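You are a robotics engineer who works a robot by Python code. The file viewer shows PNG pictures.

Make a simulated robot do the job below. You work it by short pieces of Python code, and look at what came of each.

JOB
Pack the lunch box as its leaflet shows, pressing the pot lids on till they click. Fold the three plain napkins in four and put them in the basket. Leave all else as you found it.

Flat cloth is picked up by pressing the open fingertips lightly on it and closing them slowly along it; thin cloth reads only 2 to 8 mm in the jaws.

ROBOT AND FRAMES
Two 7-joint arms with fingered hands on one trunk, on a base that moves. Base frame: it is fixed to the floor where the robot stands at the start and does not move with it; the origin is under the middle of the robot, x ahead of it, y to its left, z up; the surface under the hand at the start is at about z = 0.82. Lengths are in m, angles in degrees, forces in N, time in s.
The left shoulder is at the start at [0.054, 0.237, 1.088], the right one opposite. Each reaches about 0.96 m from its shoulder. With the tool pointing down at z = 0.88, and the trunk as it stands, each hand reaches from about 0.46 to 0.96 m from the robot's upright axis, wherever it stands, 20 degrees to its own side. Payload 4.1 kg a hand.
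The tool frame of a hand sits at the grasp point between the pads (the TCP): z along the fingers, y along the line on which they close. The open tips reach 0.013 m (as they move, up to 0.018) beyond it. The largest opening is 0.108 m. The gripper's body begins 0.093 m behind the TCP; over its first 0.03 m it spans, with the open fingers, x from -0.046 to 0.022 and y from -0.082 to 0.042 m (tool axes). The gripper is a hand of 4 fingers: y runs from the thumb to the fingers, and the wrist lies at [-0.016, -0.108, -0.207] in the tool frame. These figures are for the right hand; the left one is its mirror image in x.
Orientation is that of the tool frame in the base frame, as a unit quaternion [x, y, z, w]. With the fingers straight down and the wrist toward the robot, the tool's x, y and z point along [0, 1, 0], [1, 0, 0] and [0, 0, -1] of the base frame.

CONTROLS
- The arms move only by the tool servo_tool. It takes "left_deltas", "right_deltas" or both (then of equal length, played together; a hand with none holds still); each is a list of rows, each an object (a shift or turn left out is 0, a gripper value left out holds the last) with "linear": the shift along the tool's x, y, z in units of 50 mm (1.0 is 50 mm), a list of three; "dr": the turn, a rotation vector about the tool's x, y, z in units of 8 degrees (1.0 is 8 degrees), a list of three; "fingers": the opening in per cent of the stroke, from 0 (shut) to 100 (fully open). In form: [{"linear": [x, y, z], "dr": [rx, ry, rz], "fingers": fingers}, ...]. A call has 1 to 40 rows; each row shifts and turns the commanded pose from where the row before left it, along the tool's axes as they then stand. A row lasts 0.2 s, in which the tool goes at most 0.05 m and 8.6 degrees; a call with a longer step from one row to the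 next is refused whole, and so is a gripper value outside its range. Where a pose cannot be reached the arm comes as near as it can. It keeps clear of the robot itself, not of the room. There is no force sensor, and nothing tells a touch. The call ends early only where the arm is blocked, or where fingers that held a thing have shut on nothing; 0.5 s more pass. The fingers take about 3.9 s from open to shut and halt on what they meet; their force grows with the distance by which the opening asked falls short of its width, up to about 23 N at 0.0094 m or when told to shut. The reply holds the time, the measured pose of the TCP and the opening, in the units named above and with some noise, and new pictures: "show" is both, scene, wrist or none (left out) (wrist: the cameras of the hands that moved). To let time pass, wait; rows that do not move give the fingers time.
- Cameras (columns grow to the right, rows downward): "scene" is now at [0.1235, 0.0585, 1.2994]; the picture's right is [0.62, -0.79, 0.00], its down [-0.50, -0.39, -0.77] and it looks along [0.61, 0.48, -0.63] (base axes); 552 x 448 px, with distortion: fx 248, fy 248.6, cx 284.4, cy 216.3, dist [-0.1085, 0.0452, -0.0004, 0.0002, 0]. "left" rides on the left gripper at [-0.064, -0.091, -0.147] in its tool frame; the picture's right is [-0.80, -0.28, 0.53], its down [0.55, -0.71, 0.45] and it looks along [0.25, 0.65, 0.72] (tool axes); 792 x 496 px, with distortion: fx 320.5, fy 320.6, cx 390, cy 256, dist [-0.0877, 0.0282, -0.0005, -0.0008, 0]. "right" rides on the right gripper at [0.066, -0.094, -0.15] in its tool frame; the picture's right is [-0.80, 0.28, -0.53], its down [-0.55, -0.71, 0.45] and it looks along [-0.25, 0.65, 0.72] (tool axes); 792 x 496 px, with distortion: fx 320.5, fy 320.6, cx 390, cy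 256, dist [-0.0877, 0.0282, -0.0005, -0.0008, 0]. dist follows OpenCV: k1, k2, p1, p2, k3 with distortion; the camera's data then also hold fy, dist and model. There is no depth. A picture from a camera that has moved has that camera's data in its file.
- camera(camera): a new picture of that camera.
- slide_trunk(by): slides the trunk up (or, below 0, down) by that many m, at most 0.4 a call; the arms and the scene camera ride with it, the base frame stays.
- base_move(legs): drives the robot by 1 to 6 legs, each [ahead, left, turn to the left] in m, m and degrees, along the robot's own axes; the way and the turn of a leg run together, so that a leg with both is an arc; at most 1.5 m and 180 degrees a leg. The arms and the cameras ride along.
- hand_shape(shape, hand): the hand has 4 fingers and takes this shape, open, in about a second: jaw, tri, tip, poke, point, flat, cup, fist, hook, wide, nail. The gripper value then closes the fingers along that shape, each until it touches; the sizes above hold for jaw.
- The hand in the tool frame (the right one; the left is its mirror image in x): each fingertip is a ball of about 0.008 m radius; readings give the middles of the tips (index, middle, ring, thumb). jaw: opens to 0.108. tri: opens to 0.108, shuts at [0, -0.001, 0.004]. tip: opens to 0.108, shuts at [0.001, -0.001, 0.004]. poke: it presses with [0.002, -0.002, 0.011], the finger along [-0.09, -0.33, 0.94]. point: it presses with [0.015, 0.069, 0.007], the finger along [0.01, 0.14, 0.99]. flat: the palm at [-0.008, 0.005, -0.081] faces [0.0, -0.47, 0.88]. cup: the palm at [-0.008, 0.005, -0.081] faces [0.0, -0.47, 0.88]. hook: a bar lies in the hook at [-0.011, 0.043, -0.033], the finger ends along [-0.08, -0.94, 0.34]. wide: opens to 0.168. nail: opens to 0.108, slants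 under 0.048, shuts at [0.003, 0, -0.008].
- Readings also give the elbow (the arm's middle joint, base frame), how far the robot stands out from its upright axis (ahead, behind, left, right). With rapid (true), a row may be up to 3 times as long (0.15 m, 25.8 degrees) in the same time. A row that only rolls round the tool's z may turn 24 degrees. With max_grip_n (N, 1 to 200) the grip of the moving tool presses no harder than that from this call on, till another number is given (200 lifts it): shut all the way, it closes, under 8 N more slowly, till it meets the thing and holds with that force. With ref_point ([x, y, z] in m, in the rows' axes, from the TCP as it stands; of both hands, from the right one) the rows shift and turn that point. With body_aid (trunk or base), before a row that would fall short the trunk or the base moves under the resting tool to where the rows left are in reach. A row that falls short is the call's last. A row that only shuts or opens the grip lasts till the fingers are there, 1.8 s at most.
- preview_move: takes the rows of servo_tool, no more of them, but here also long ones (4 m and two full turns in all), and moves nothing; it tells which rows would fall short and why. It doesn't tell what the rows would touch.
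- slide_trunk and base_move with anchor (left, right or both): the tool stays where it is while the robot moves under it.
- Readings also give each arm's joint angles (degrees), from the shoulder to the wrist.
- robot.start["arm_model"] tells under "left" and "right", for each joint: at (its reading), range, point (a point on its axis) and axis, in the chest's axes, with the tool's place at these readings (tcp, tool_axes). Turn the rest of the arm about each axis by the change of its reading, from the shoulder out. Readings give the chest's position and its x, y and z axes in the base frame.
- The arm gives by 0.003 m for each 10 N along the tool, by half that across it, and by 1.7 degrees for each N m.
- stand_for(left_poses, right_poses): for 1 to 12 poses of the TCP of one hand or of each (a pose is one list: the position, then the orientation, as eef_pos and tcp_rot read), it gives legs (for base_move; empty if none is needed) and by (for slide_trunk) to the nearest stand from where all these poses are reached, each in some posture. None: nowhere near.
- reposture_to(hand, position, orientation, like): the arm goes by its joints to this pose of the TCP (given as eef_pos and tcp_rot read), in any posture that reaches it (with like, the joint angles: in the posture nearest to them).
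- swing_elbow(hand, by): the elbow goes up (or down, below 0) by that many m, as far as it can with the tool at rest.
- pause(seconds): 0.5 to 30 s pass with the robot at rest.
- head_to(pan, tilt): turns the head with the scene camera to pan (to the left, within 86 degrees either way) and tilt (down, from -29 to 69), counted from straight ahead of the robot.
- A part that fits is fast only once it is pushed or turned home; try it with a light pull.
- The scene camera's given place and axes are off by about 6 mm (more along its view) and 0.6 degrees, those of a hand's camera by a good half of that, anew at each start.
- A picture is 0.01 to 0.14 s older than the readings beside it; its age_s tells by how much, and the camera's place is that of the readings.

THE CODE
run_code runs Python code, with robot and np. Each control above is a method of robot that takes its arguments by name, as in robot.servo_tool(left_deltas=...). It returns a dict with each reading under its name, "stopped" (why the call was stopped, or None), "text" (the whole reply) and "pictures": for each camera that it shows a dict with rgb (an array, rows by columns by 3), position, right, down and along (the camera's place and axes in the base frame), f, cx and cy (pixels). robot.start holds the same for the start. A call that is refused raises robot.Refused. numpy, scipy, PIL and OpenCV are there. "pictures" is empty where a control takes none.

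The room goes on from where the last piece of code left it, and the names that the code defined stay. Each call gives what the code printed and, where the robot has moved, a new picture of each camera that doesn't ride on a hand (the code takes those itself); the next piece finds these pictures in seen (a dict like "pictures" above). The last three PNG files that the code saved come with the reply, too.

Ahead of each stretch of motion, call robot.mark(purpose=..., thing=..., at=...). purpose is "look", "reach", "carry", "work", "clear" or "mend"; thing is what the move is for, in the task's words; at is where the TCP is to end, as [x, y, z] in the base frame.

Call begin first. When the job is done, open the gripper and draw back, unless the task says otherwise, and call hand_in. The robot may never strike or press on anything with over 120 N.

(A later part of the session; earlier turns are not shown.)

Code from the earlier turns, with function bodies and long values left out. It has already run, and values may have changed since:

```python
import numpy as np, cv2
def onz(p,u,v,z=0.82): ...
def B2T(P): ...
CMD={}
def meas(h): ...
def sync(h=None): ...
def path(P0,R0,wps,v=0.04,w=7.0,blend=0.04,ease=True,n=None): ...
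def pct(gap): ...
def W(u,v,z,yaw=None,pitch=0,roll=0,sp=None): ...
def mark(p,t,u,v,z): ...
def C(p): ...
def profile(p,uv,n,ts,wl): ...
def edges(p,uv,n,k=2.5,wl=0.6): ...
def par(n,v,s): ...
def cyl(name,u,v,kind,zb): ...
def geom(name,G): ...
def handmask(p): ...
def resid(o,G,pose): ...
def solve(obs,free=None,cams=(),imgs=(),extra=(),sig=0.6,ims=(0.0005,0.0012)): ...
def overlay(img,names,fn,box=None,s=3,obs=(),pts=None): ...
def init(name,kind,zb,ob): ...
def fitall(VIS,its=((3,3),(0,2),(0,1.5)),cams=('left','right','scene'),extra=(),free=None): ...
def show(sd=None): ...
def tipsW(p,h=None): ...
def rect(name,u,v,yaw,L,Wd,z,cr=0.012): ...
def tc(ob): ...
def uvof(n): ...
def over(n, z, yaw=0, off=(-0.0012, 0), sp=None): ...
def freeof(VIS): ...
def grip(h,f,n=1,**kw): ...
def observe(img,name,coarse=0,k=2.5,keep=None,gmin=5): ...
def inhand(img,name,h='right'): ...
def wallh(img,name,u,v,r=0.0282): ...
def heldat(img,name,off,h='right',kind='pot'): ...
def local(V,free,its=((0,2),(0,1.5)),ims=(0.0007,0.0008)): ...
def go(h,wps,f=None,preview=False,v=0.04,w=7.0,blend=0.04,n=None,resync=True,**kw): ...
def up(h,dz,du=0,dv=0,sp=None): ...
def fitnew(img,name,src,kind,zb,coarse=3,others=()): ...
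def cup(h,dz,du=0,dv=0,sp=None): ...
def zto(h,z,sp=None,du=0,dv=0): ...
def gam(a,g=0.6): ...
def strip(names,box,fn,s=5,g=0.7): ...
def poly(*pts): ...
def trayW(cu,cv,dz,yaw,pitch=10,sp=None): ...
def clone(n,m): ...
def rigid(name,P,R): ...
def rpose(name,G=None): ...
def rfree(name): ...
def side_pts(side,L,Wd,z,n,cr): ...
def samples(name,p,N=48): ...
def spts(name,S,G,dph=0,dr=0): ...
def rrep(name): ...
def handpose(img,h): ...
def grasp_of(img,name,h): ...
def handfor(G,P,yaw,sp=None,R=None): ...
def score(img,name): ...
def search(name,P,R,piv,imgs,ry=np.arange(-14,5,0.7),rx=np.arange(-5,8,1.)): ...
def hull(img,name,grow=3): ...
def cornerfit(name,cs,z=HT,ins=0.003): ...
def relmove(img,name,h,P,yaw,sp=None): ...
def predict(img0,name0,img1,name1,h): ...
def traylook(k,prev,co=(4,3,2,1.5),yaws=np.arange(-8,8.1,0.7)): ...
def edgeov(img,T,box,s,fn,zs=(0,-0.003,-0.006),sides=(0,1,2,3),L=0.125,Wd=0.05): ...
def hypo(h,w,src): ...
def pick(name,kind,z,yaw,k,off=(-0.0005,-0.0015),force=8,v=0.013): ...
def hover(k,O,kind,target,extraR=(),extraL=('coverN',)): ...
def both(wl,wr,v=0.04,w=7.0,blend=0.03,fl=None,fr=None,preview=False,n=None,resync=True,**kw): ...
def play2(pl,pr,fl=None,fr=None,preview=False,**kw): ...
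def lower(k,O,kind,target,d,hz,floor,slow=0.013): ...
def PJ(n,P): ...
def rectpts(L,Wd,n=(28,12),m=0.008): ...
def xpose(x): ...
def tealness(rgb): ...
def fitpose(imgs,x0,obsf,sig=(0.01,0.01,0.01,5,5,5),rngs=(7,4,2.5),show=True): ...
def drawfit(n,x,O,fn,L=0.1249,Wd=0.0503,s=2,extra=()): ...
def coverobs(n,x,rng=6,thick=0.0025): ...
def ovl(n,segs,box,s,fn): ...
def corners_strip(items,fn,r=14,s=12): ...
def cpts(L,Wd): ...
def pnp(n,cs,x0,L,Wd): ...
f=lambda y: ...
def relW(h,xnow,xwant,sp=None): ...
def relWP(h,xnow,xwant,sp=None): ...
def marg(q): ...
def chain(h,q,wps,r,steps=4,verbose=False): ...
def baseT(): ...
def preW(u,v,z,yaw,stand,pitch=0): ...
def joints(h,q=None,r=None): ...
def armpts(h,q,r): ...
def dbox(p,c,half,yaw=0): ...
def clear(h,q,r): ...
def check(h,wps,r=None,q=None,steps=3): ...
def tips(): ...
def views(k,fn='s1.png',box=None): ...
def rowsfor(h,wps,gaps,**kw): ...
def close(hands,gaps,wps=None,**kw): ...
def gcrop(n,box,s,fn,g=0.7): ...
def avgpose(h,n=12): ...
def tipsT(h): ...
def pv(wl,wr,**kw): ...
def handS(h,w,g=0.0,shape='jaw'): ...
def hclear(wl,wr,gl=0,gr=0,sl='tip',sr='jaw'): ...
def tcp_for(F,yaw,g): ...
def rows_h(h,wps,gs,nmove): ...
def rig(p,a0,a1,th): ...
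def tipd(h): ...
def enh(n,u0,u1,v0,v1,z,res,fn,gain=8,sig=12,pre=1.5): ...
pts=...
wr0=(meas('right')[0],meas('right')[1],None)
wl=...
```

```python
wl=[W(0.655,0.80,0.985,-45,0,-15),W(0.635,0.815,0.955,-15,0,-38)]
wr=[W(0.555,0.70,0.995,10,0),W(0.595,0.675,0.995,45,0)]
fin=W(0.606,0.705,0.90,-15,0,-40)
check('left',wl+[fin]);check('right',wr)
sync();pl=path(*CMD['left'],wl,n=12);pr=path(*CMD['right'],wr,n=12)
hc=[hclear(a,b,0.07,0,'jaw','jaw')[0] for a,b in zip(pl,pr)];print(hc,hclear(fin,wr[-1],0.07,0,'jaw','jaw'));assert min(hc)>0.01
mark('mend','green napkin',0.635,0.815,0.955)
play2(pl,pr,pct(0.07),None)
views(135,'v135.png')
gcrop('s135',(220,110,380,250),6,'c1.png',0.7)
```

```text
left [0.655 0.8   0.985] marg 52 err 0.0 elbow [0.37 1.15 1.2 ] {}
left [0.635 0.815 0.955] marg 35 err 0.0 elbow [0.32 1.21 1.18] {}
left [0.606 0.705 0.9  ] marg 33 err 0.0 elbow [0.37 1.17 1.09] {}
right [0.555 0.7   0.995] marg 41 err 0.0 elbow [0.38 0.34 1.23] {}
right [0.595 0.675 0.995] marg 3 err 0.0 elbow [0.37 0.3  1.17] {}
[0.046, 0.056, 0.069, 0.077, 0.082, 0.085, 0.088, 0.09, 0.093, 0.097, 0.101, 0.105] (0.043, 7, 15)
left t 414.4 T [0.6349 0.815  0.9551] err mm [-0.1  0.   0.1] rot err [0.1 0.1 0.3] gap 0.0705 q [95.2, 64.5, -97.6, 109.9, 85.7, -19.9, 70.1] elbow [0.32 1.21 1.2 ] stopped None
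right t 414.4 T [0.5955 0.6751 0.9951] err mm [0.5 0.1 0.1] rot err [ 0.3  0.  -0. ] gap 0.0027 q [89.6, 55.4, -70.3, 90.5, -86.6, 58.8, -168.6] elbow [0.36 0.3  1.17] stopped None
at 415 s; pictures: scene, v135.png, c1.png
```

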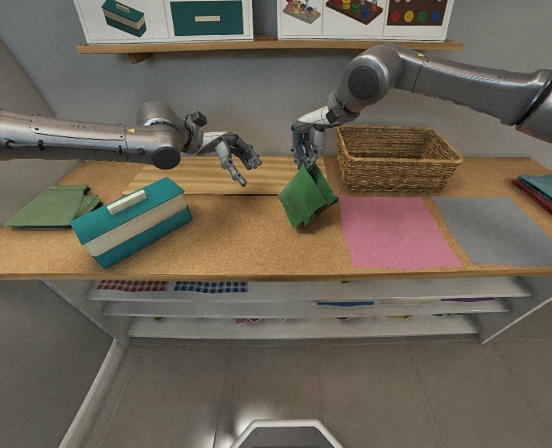

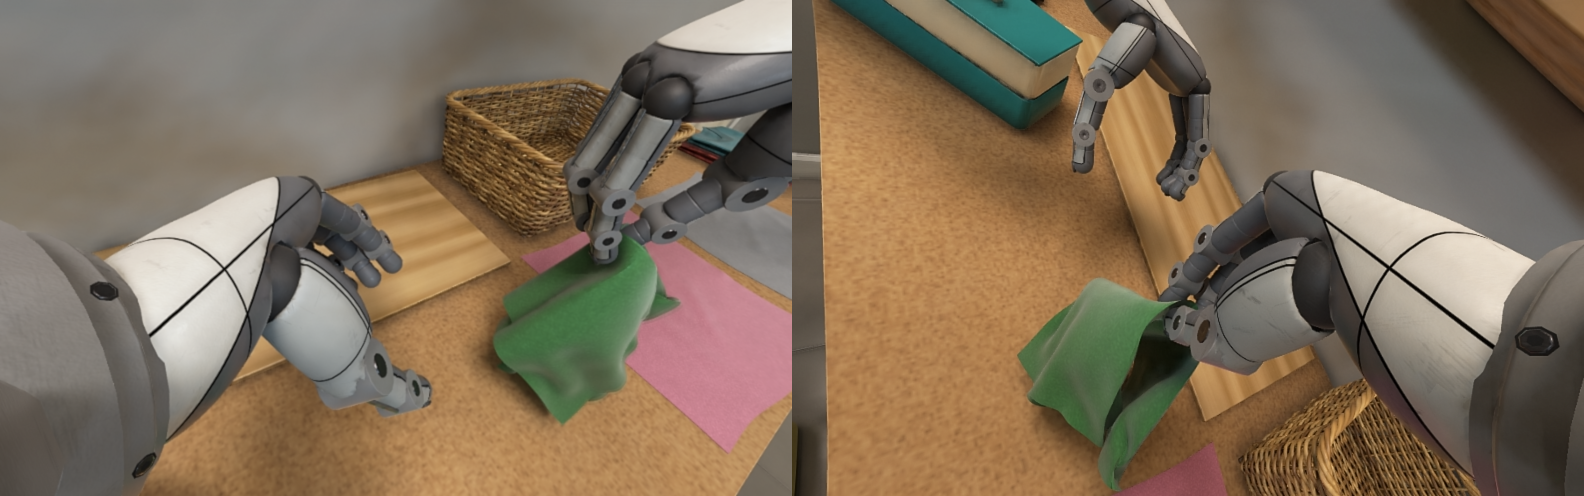

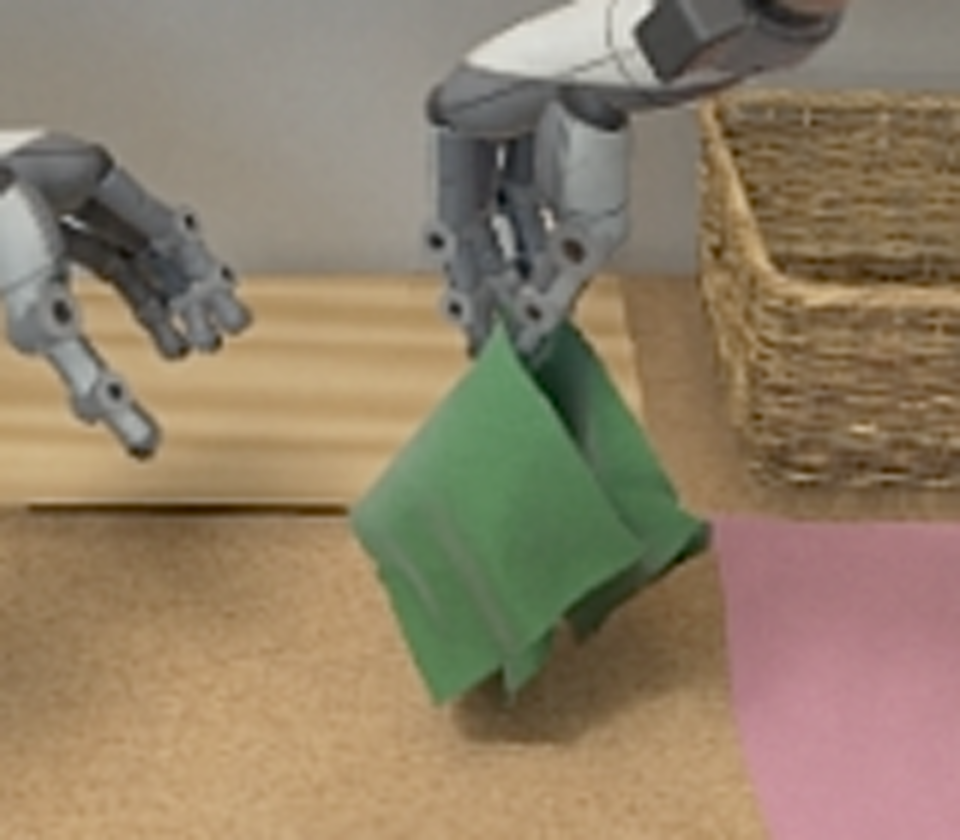

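```python
gcrop('a135',(470,210,700,440),4,'c1.png',0.6)
gcrop('b135',(210,260,440,496),4,'c2.png',0.6)
pts=dict(B1=[('a135',495,342),('b135',305,280),('s135',278.5,196.5)],DL=[('a135',562,423),('b135',225.5,355),('s135',293.5,227.5)],AL=[('b135',310,446),('s135',328,202)],AR=[('a135',680,304),('b135',324,489),('s135',338.5,199)])
for k,l in pts.items():
    if len(l)>1: print(k,end=' '); tc(l)
# far lobe: seen now and from the last stand (turned with the hand)
for z in (0.88,0.89,0.90,0.91): print(z,onz(C('a135'),504,299,z))
```

```text
B1 [0.6001 0.7404 0.8997] [array([-1.4,  8.7]), array([2.1, 1.6]), array([ 0.8, -1.7])]
DL [0.5329 0.7054 0.8506] [array([-1.7,  1. ]), array([-1.9,  3.1]), array([-0.2, -0.9])]
AL [0.5606 0.6221 0.9069] [array([0.5, 2.6]), array([-0.7, -0. ])]
AR [0.5471 0.6011 0.932 ] [array([-5.5, -0.7]), array([-8.3,  8.3]), array([-0.3, -1.7])]
0.88 [0.63887973 0.6816188  0.88      ]
0.89 [0.63523845 0.68997535 0.89      ]
0.9 [0.63159717 0.6983319  0.9       ]
0.91 [0.62795588 0.70668845 0.91      ]
at 415 s; pictures: c1.png, c2.png
```

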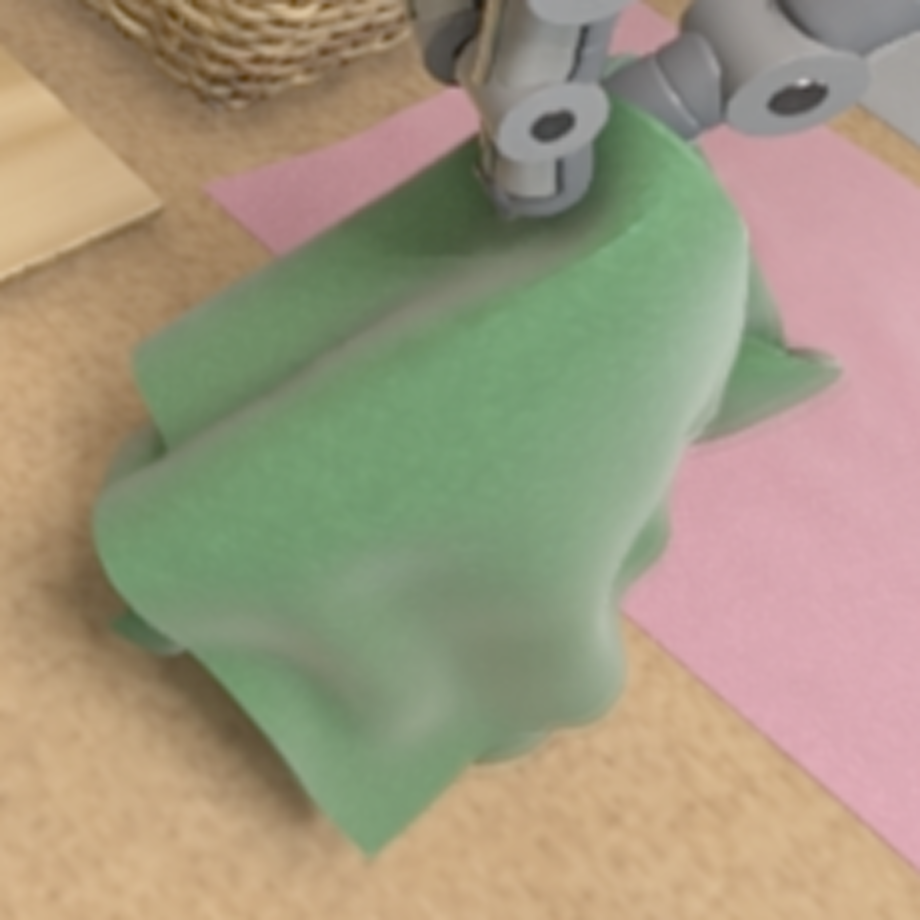

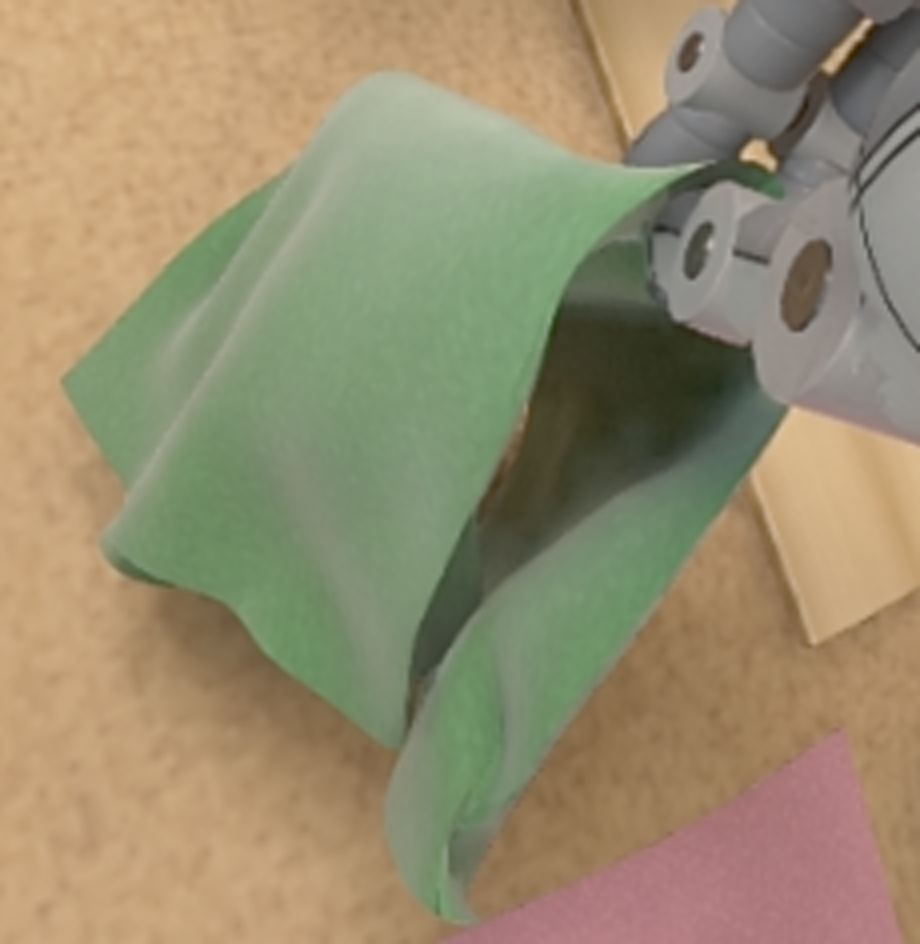

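```python
for yr,p in [(45,20),(45,40),(40,45),(35,55),(40,60)]:
    print(yr,p); check('right',[W(0.60,0.678,0.997,yr,p/2),W(0.61,0.685,1.0,yr,p)])
for yl,ro in [(-40,-25),(-40,-40),(-30,-30)]:
    print(yl,ro); check('left',[W(0.66,0.78,0.97,yl,0,ro),W(0.65,0.735,0.93,yl,0,ro)])
```

```text
45 20
right [0.6   0.678 0.997] marg 7 err 0.0 elbow [0.35 0.27 1.16] {}
right [0.61  0.685 1.   ] marg 11 err 0.0 elbow [0.34 0.26 1.14] {}
45 40
right [0.6   0.678 0.997] marg 12 err 0.0 elbow [0.34 0.25 1.14] {}
right [0.61  0.685 1.   ] marg 25 err 0.0 elbow [0.32 0.22 1.08] {}
40 45
right [0.6   0.678 0.997] marg 24 err 0.0 elbow [0.34 0.25 1.13] {}
right [0.61  0.685 1.   ] marg 22 err 0.0 elbow [0.31 0.23 1.04] {}
35 55
right [0.6   0.678 0.997] marg 33 err 0.0 elbow [0.34 0.24 1.12] {}
right [0.61  0.685 1.   ] marg 0 err 0.0 elbow [0.3  0.23 0.98] {}
40 60
right [0.6   0.678 0.997] marg 29 err 0.0 elbow [0.33 0.23 1.1 ] {}
right [0.61  0.685 1.   ] marg 5 err 0.0 elbow [0.28 0.24 0.94] {}
-40 -25
left [0.66 0.78 0.97] marg 50 err 0.0 elbow [0.38 1.14 1.17] {}
left [0.65  0.735 0.93 ] marg 53 err 0.0 elbow [0.39 1.12 1.16] {}
-40 -40
left [0.66 0.78 0.97] marg 37 err 0.0 elbow [0.38 1.14 1.13] {}
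left [0.65  0.735 0.93 ] marg 40 err 0.0 elbow [0.39 1.13 1.11] {}
-30 -30
left [0.66 0.78 0.97] marg 50 err 0.0 elbow [0.37 1.16 1.17] {}
left [0.65  0.735 0.93 ] marg 48 err 0.0 elbow [0.38 1.14 1.16] {}
at 415 s; pictures: none, as the robot has not moved
```

```python
wl=[W(0.665,0.81,0.975,-32,0,-30)]
wr=[W(0.60,0.678,1.0,43,45)]
check('right',wr)
sync();pl=path(*CMD['left'],wl,n=8);pr=path(*CMD['right'],wr,n=8)
hc=[hclear(a,b,0.08,0,'jaw','jaw')[0] for a,b in zip(pl,pr)];print(hc);assert min(hc)>0.01
mark('mend','green napkin',0.60,0.678,1.0)
play2(pl,pr,pct(0.08),None)
views(136,'v136.png')
gcrop('s136',(220,110,380,250),6,'c1.png',0.7)
```

```text
right [0.6   0.678 1.   ] marg 20 err 0.0 elbow [0.3  0.23 0.99] {}
[0.108, 0.112, 0.112, 0.113, 0.114, 0.116, 0.117, 0.117]
left t 418.3 T [0.665  0.81   0.9752] err mm [ 0.  -0.   0.2] rot err [-0.1 -0.4 -0.1] gap 0.0825 q [91.9, 56.8, -81.6, 91.4, 116.5, -40.8, 23.2] elbow [0.35 1.17 1.18] stopped None
right t 418.3 T [0.5993 0.6782 1.0003] err mm [-0.7  0.2  0.3] rot err [-0.4 -0.   0.2] gap 0.0024 q [62.3, 63.8, -49.3, 114.8, -138.0, 26.4, -133.9] elbow [0.3  0.21 1.06] stopped None
at 418 s; pictures: scene, v136.png, c1.png
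```

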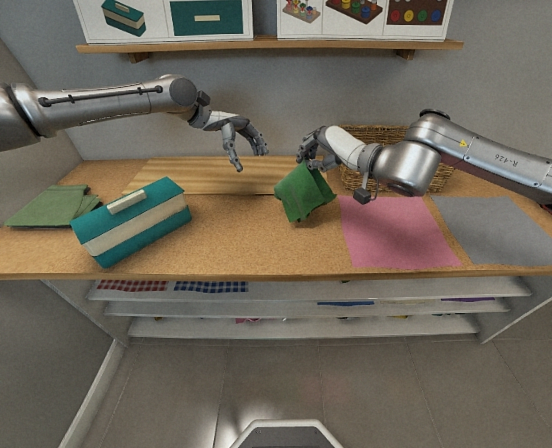

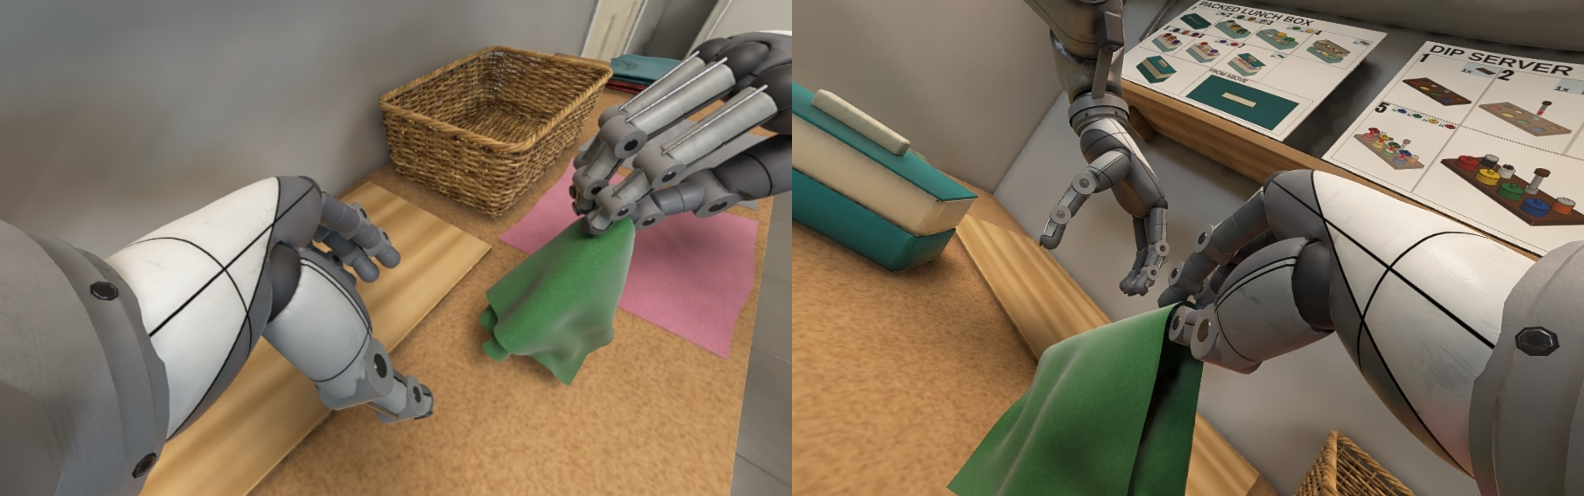

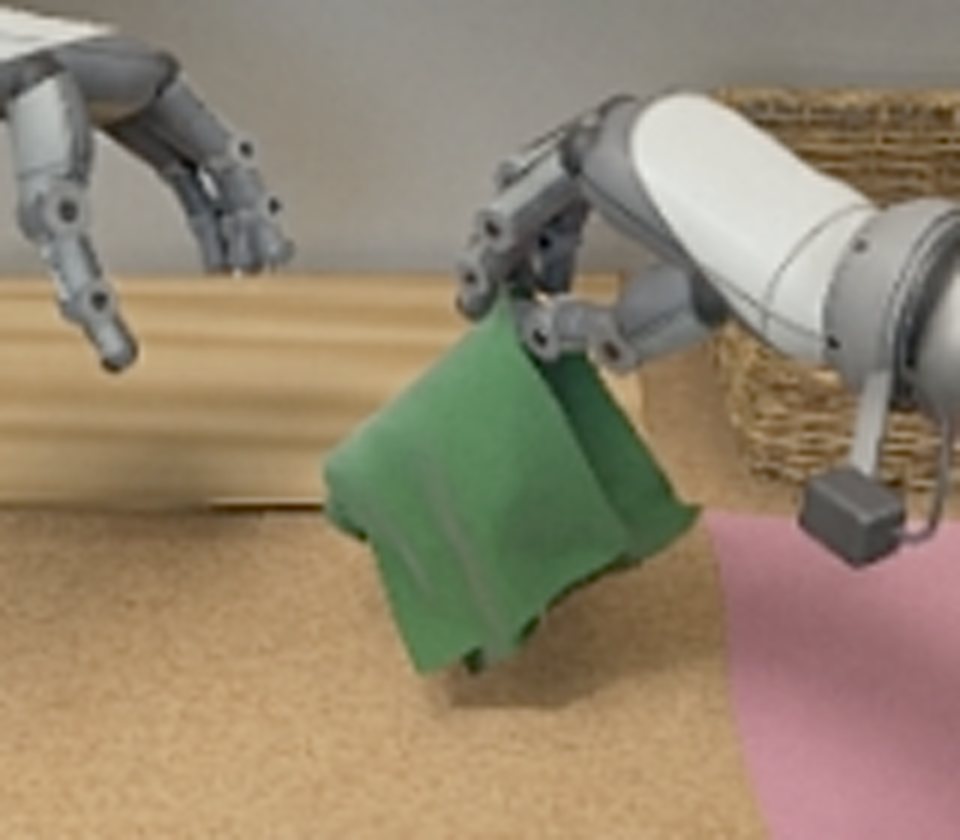

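```python
gcrop('a136',(460,200,660,400),5,'c1.png',0.6)
gcrop('b136',(140,280,440,496),3,'c2.png',0.6)
pts=dict(B1=[('a136',500,338),('b136',254,352),('s136',274,189)],DL=[('a136',568,385),('b136',156,487),('s136',290.5,222)],AL=[('a136',633,250),('s136',325,201)])
for k,l in pts.items():
    if len(l)>1: print(k,end=' '); tc(l)
```

```text
B1 [0.6111 0.7519 0.9125] [array([1.5, 8.6]), array([4.5, 1.9]), array([ 0.5, -1.1])]
DL [0.5522 0.7129 0.8504] [array([-0.1, -0.6]), array([-5.1,  5.9]), array([-0.6, -1. ])]
AL [0.5588 0.6215 0.9241] [array([-0.7, 15.4]), array([ 3.3, -4.5])]
at 418 s; pictures: c1.png, c2.png
```

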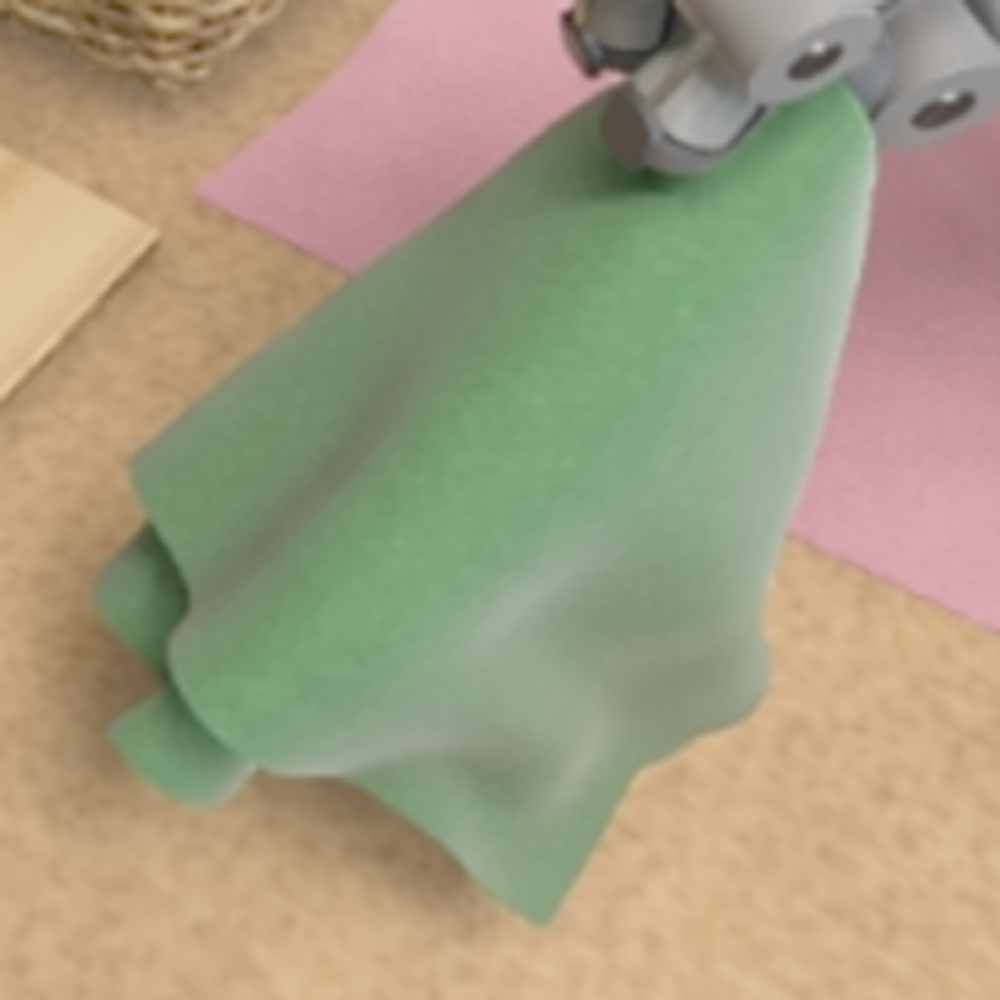

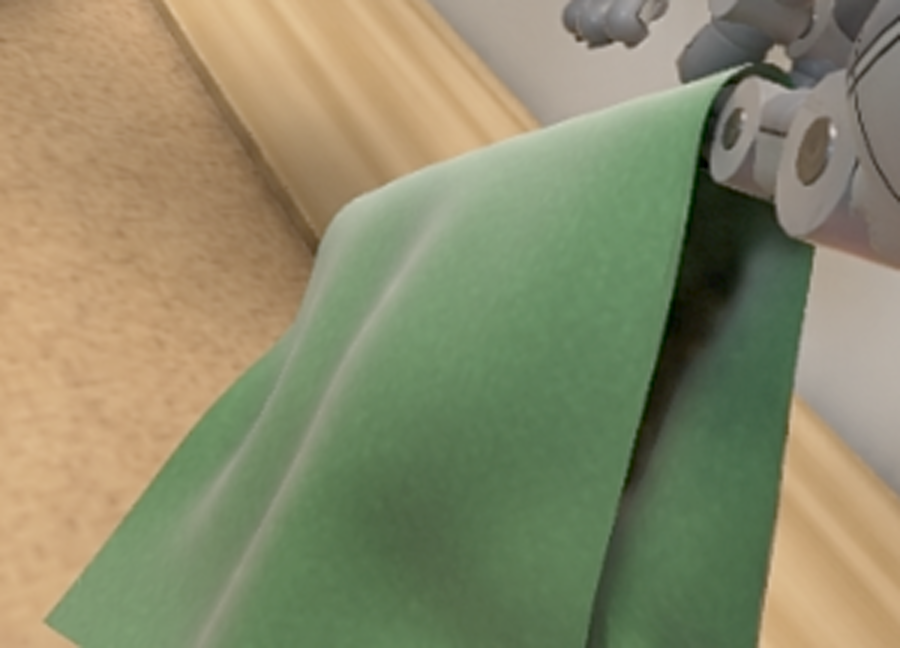

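```python
Cc=np.array([0.603,0.683,0.998])
def onsph(n,x,y,c,R):
    a=onz(C(n),x,y,1.0); b=onz(C(n),x,y,0.8); d=(b-a)/np.linalg.norm(b-a); o=a-c
    B=o@d; D=B*B-(o@o-R*R)
    return [ (a+(-B+s*np.sqrt(D))*d).round(3) for s in (-1,1)] if D>0 else ('miss',(a-B*d).round(3),np.linalg.norm(a-B*d-c).round(3))
for nm,x,y,R in [('far',486.5,293,0.116),('mid1',493,310,0.112),('crease',498,322,0.11),('near0',494,333,0.11),('near1',500,345,0.112),('near2',511,353,0.116),('n3',530,355,0.125),('in far',479,318,0.135),('in near',482,347,0.135),('in near2',498,361,0.137)]:
    print(nm,onsph('a136',x,y,Cc,R))
print(tipsT('right'))
```

```text
far [array([0.619, 0.795, 1.023]), array([0.65 , 0.703, 0.894])]
mid1 [array([0.615, 0.793, 1.012]), array([0.635, 0.717, 0.896])]
crease [array([0.611, 0.793, 1.004]), array([0.626, 0.727, 0.9  ])]
near0 [array([0.611, 0.793, 0.994]), array([0.622, 0.742, 0.907])]
near1 [array([0.606, 0.795, 0.991]), array([0.613, 0.749, 0.908])]
near2 [array([0.599, 0.799, 0.998]), array([0.604, 0.745, 0.9  ])]
n3 [array([0.592, 0.806, 1.018]), array([0.591, 0.726, 0.881])]
in far [array([0.614, 0.813, 1.032]), array([0.645, 0.719, 0.875])]
in near [array([0.608, 0.816, 1.02 ]), array([0.627, 0.745, 0.88 ])]
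in near2 [array([0.6  , 0.818, 1.021]), array([0.61 , 0.745, 0.876])]
[[0.6012 0.6925 1.0057]
 [0.6118 0.6756 1.0043]
 [0.6198 0.6596 1.0026]
 [0.5979 0.6795 0.9988]]
at 418 s; pictures: none, as the robot has not moved
```

```python
wl=[W(0.652,0.742,0.955,-42,0,-45),W(0.612,0.696,0.905,-42,0,-45,sp=0.015)]
wr0=(meas('right')[0],meas('right')[1],None)
check('left',wl); hc=[hclear(a,wr0,0.095,0,'jaw','jaw')[0] for a in wl];print(hc);assert min(hc)>0.01
mark('mend','green napkin',0.612,0.696,0.905)
go('left',wl,v=0.025,f=pct(0.095))
print(tipsT('left'))
views(137,'v137.png')
gcrop('a137',(300,170,600,450),3,'c1.png',0.6)
```

```text
left [0.652 0.742 0.955] marg 33 err 0.0 elbow [0.39 1.12 1.11] {}
left [0.612 0.696 0.905] marg 38 err 0.0 elbow [0.39 1.12 1.1 ] {}
[0.066, 0.05]
left t 420.6 T [0.6119 0.6963 0.9045] err mm [-0.1  0.3 -0.5] rot err [ 0.2  0.1 -0.1] gap 0.0975 q [82.3, 44.7, -75.9, 87.5, 127.4, -38.7, 13.5] elbow [0.39 1.12 1.11] stopped None
[[0.6461 0.6514 0.9067]
 [0.6545 0.6622 0.8945]
 [0.6658 0.6737 0.8847]
 [0.5729 0.7349 0.8971]]
at 421 s; pictures: scene, v137.png, c1.png
```

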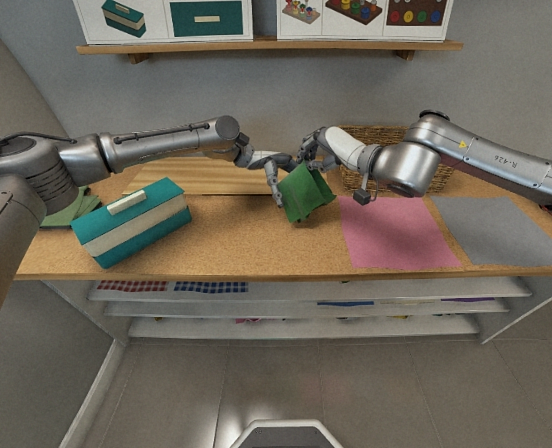

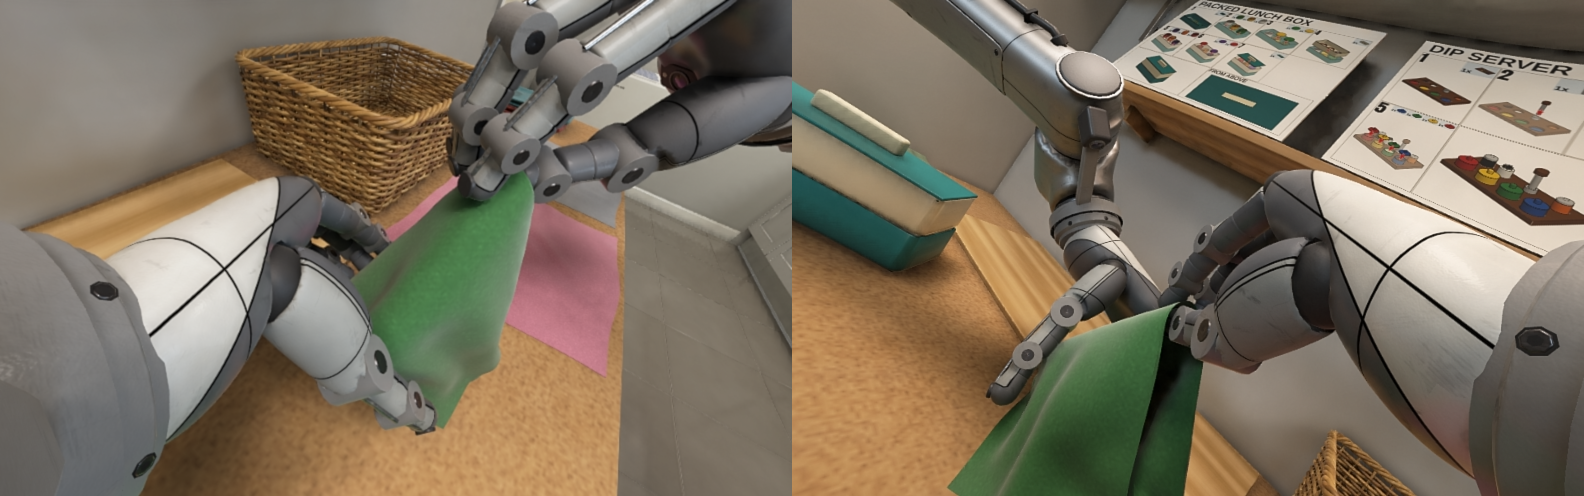

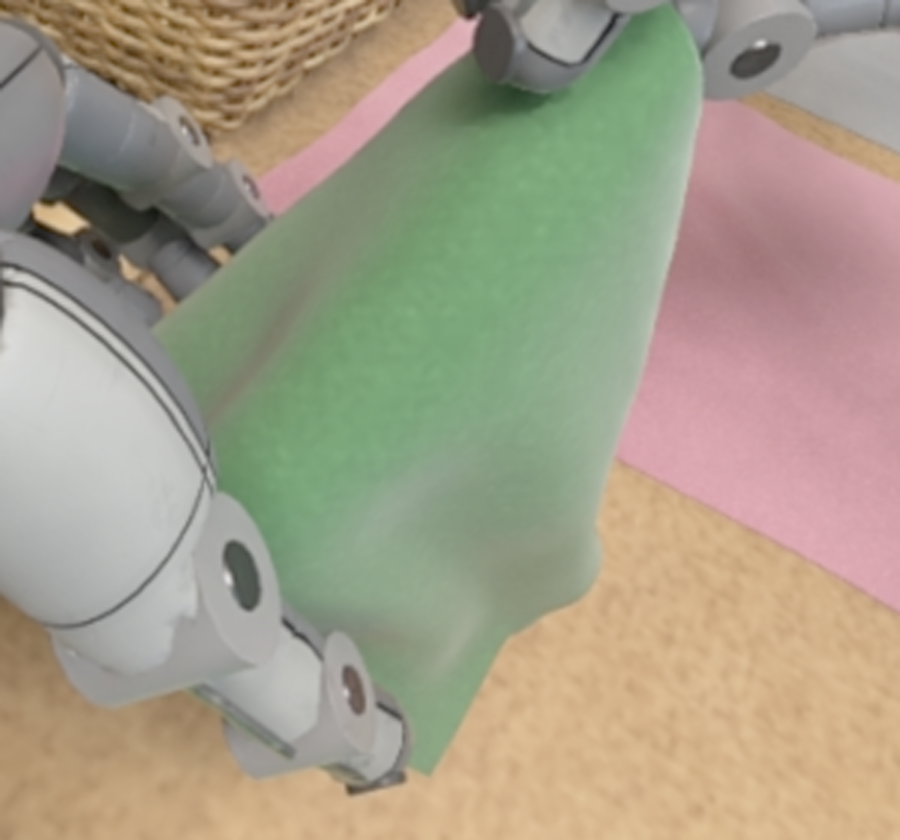

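```python
close(['left'],[0.08,0.065,0.05,0.04,0.03,0.02,0.013])
print(tipsT('left'))
views(138,'v138.png')
gcrop('a138',(300,170,600,450),3,'c1.png',0.6)
gcrop('b138',(140,250,440,496),3,'c2.png',0.6)
```

```text
left t 424.4 T [0.6114 0.6963 0.9046] err mm [-0.6  0.3 -0.4] rot err [ 0.2  0.1 -0.1] gap 0.0125 q [82.3, 44.7, -76.0, 87.7, 127.3, -38.6, 13.7] elbow [0.39 1.12 1.11] stopped None
[[0.6143 0.6832 0.9076]
 [0.6219 0.6926 0.8959]
 [0.6309 0.7042 0.8849]
 [0.6064 0.6985 0.906 ]]
at 426 s; pictures: scene, v138.png, c1.png, c2.png
```

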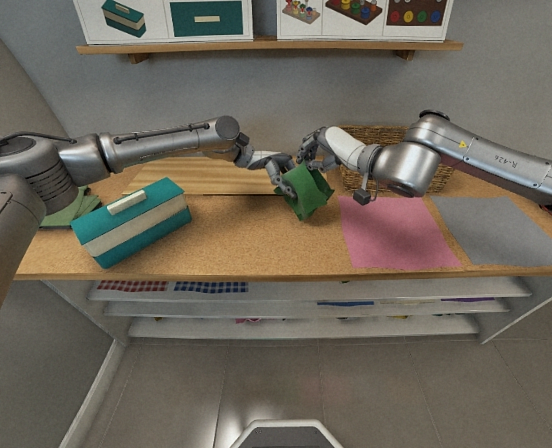

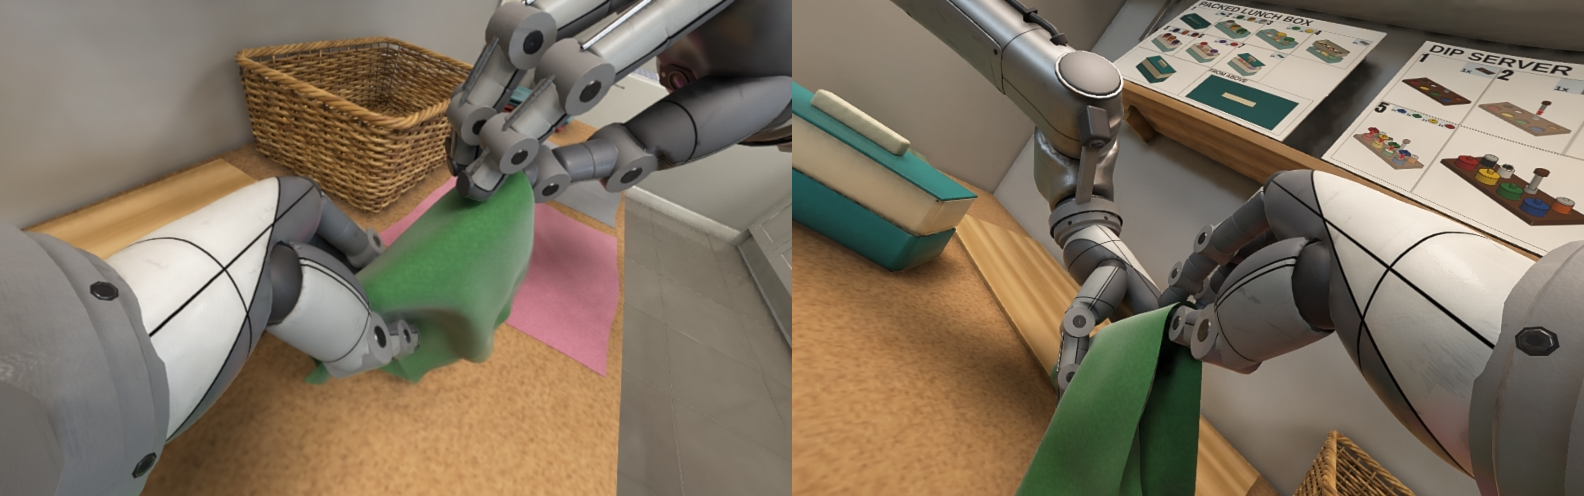

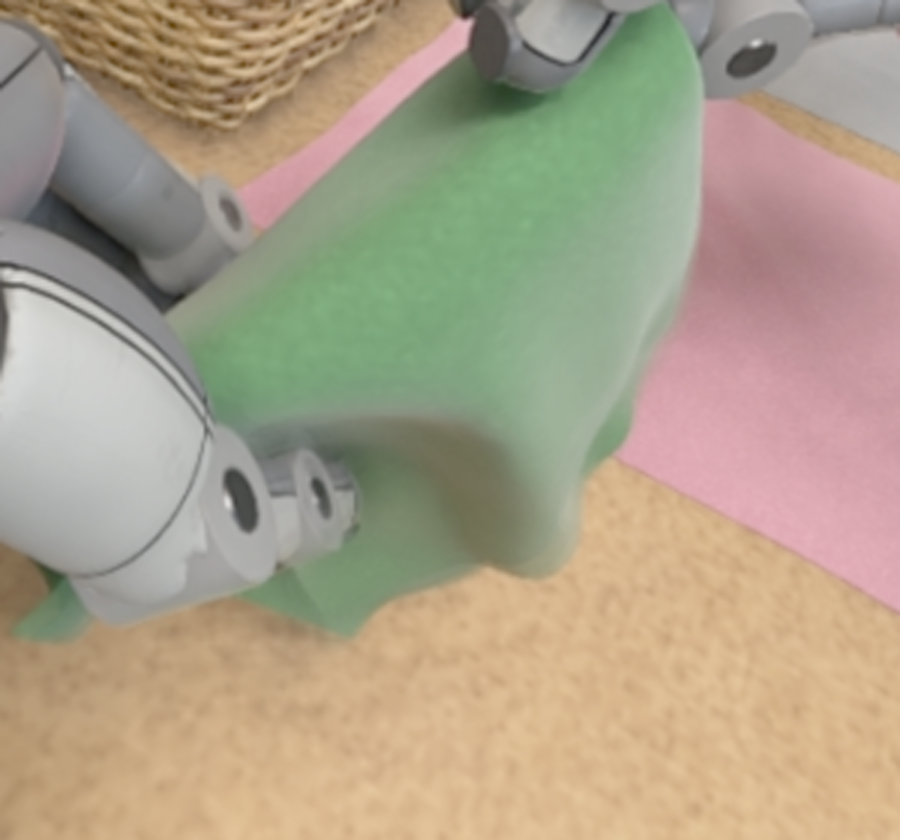

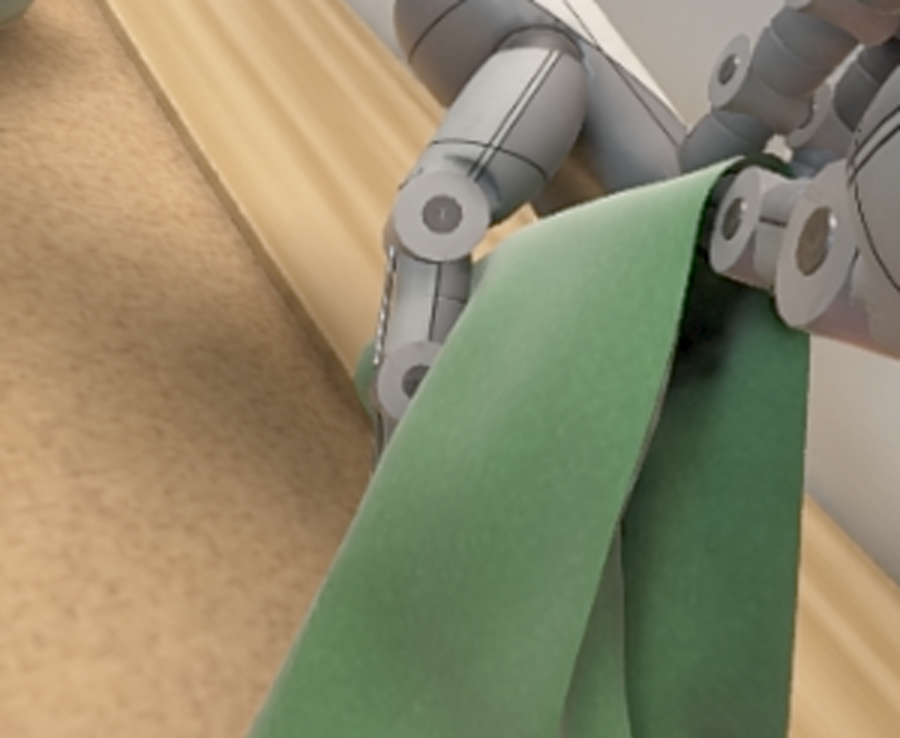

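```python
close(['left'],[0.022,0.03,0.03,0.03,0.028,0.022],wps={'left':[W(0.613,0.698,0.906,-42,0,-45,sp=0.002),W(0.628,0.717,0.914,-42,0,-43,sp=0.008)]})
views(139,'v139.png')
gcrop('a139',(300,170,600,450),3,'c1.png',0.6)
gcrop('b139',(140,250,440,496),3,'c2.png',0.6)
```

```text
left t 428.3 T [0.6272 0.7175 0.914 ] err mm [-0.8  0.5  0. ] rot err [-0.1  0.3 -0.1] gap 0.0206 q [82.3, 45.5, -74.2, 84.9, 127.4, -42.5, 11.5] elbow [0.39 1.13 1.11] stopped None
at 430 s; pictures: scene, v139.png, c1.png, c2.png
```

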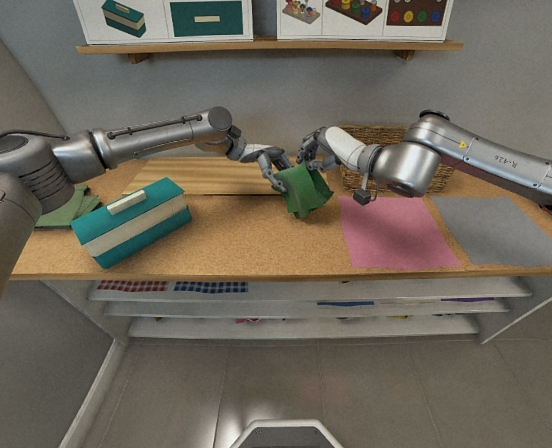

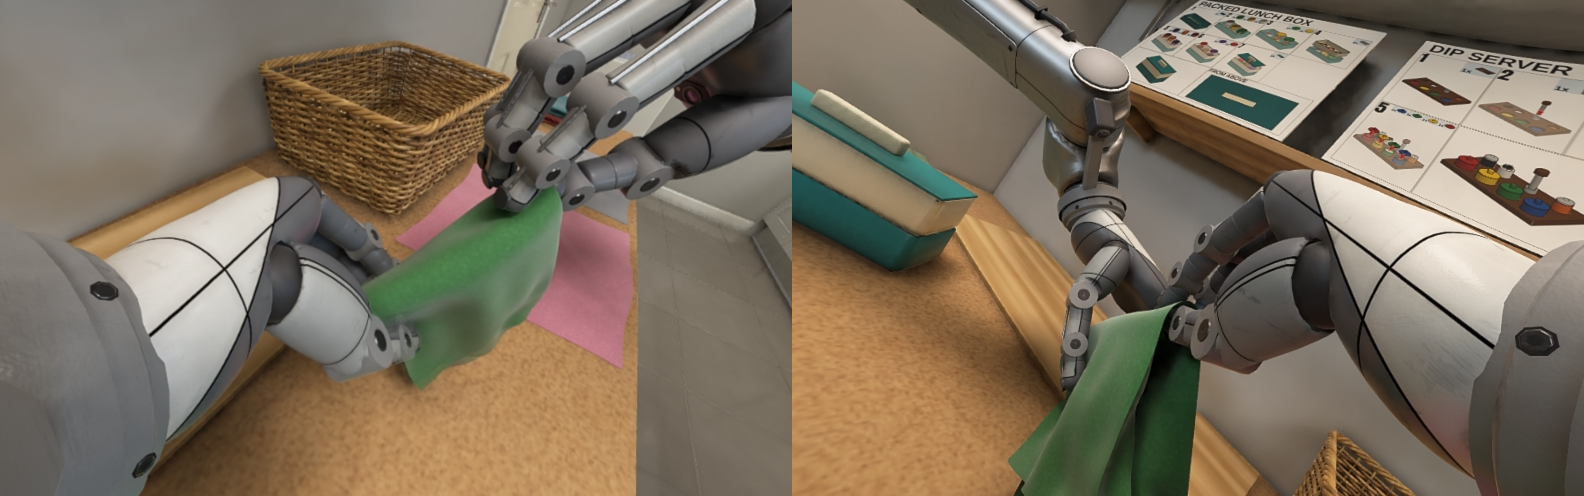

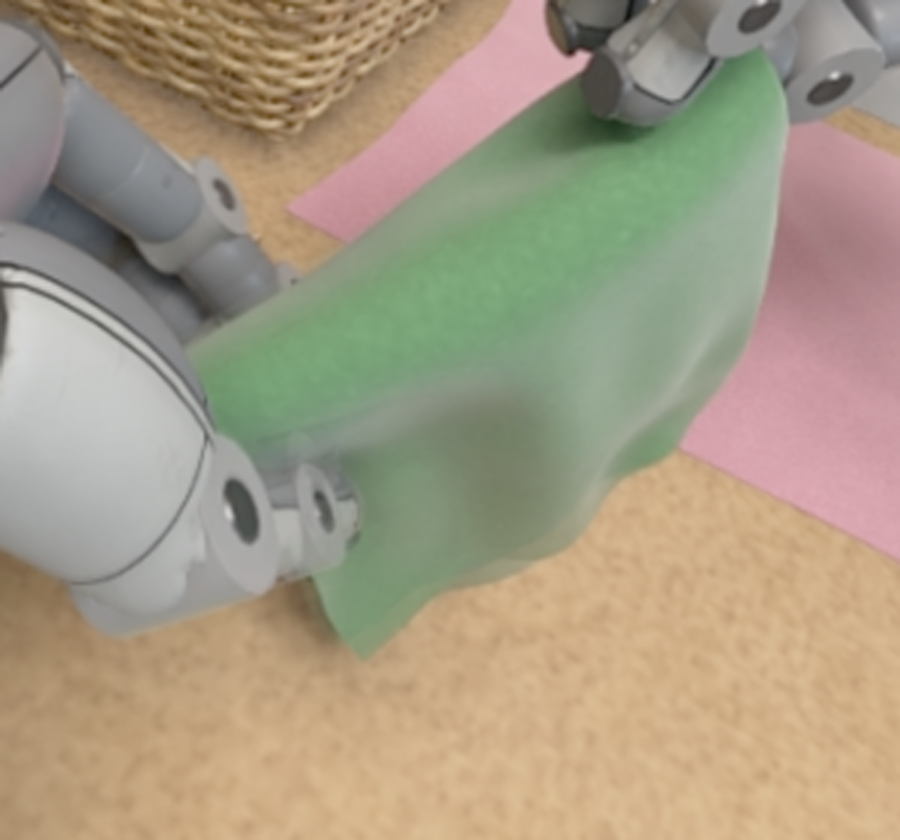

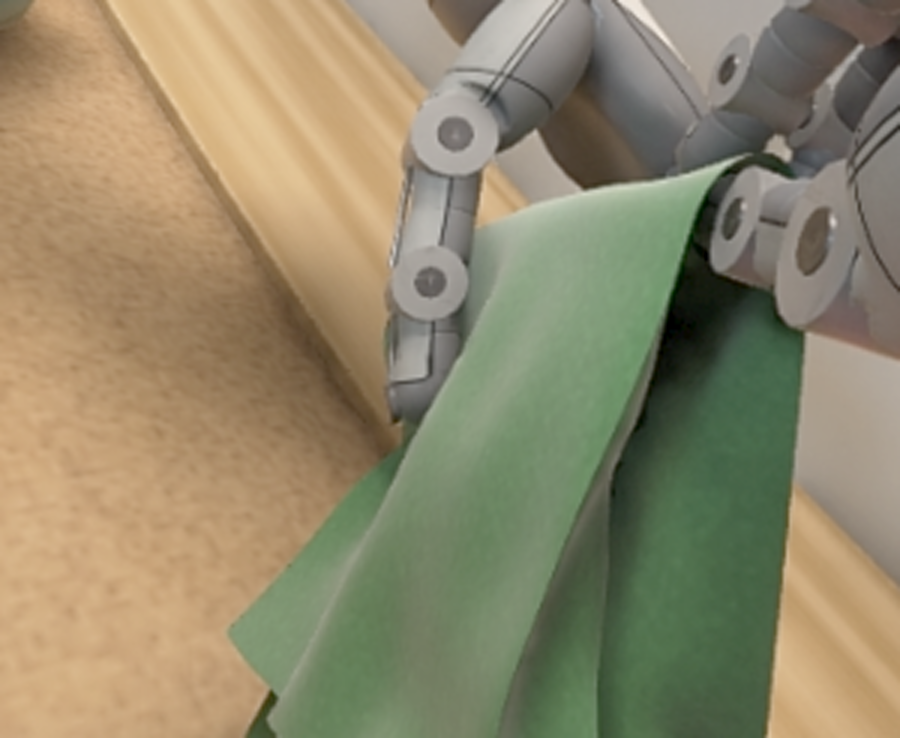

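```python
D=tc([('a139',421,389),('b139',216.5,461)]); t=tipsT('left'); print(t, np.linalg.norm(D-t[3]))
gcrop('s139',(250,130,350,230),9,'c1.png',0.6)
```

```text
[0.5919 0.716  0.8536] [array([-0.1, -0.4]), array([-0.4, -0. ])]
[[0.631  0.7042 0.9177]
 [0.6426 0.7114 0.9059]
 [0.6526 0.7215 0.8946]
 [0.623  0.7199 0.9162]] 0.06998798737014479
at 430 s; pictures: c1.png
```

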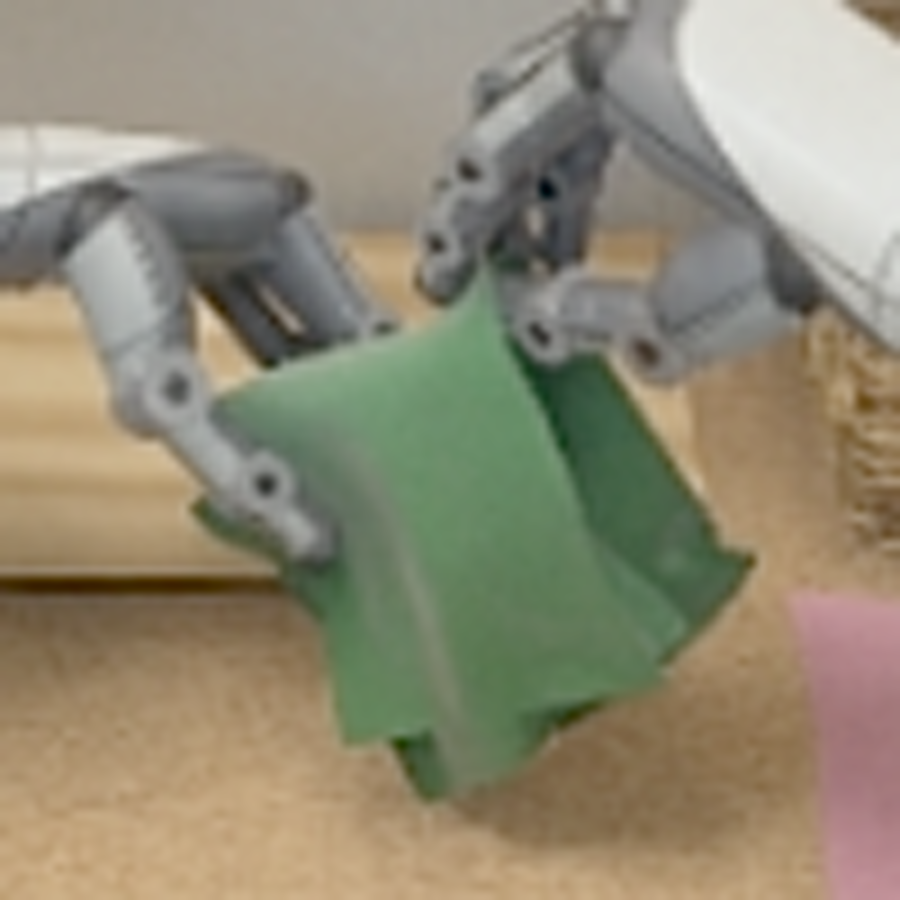

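```python
close(['left'],[0.03,0.038],wps={'left':[W(0.632,0.722,0.918,-42,0,-40)]})
views(140,'v140.png')
gcrop('s140',(250,130,350,230),9,'c1.png',0.6)
```

```text
left t 430.4 T [0.6311 0.7227 0.9178] err mm [-0.9  0.7 -0.2] rot err [-0.  -0.  -0.1] gap 0.0356 q [84.0, 46.2, -75.6, 85.9, 125.2, -42.0, 12.5] elbow [0.39 1.13 1.12] stopped None
at 431 s; pictures: scene, v140.png, c1.png
```

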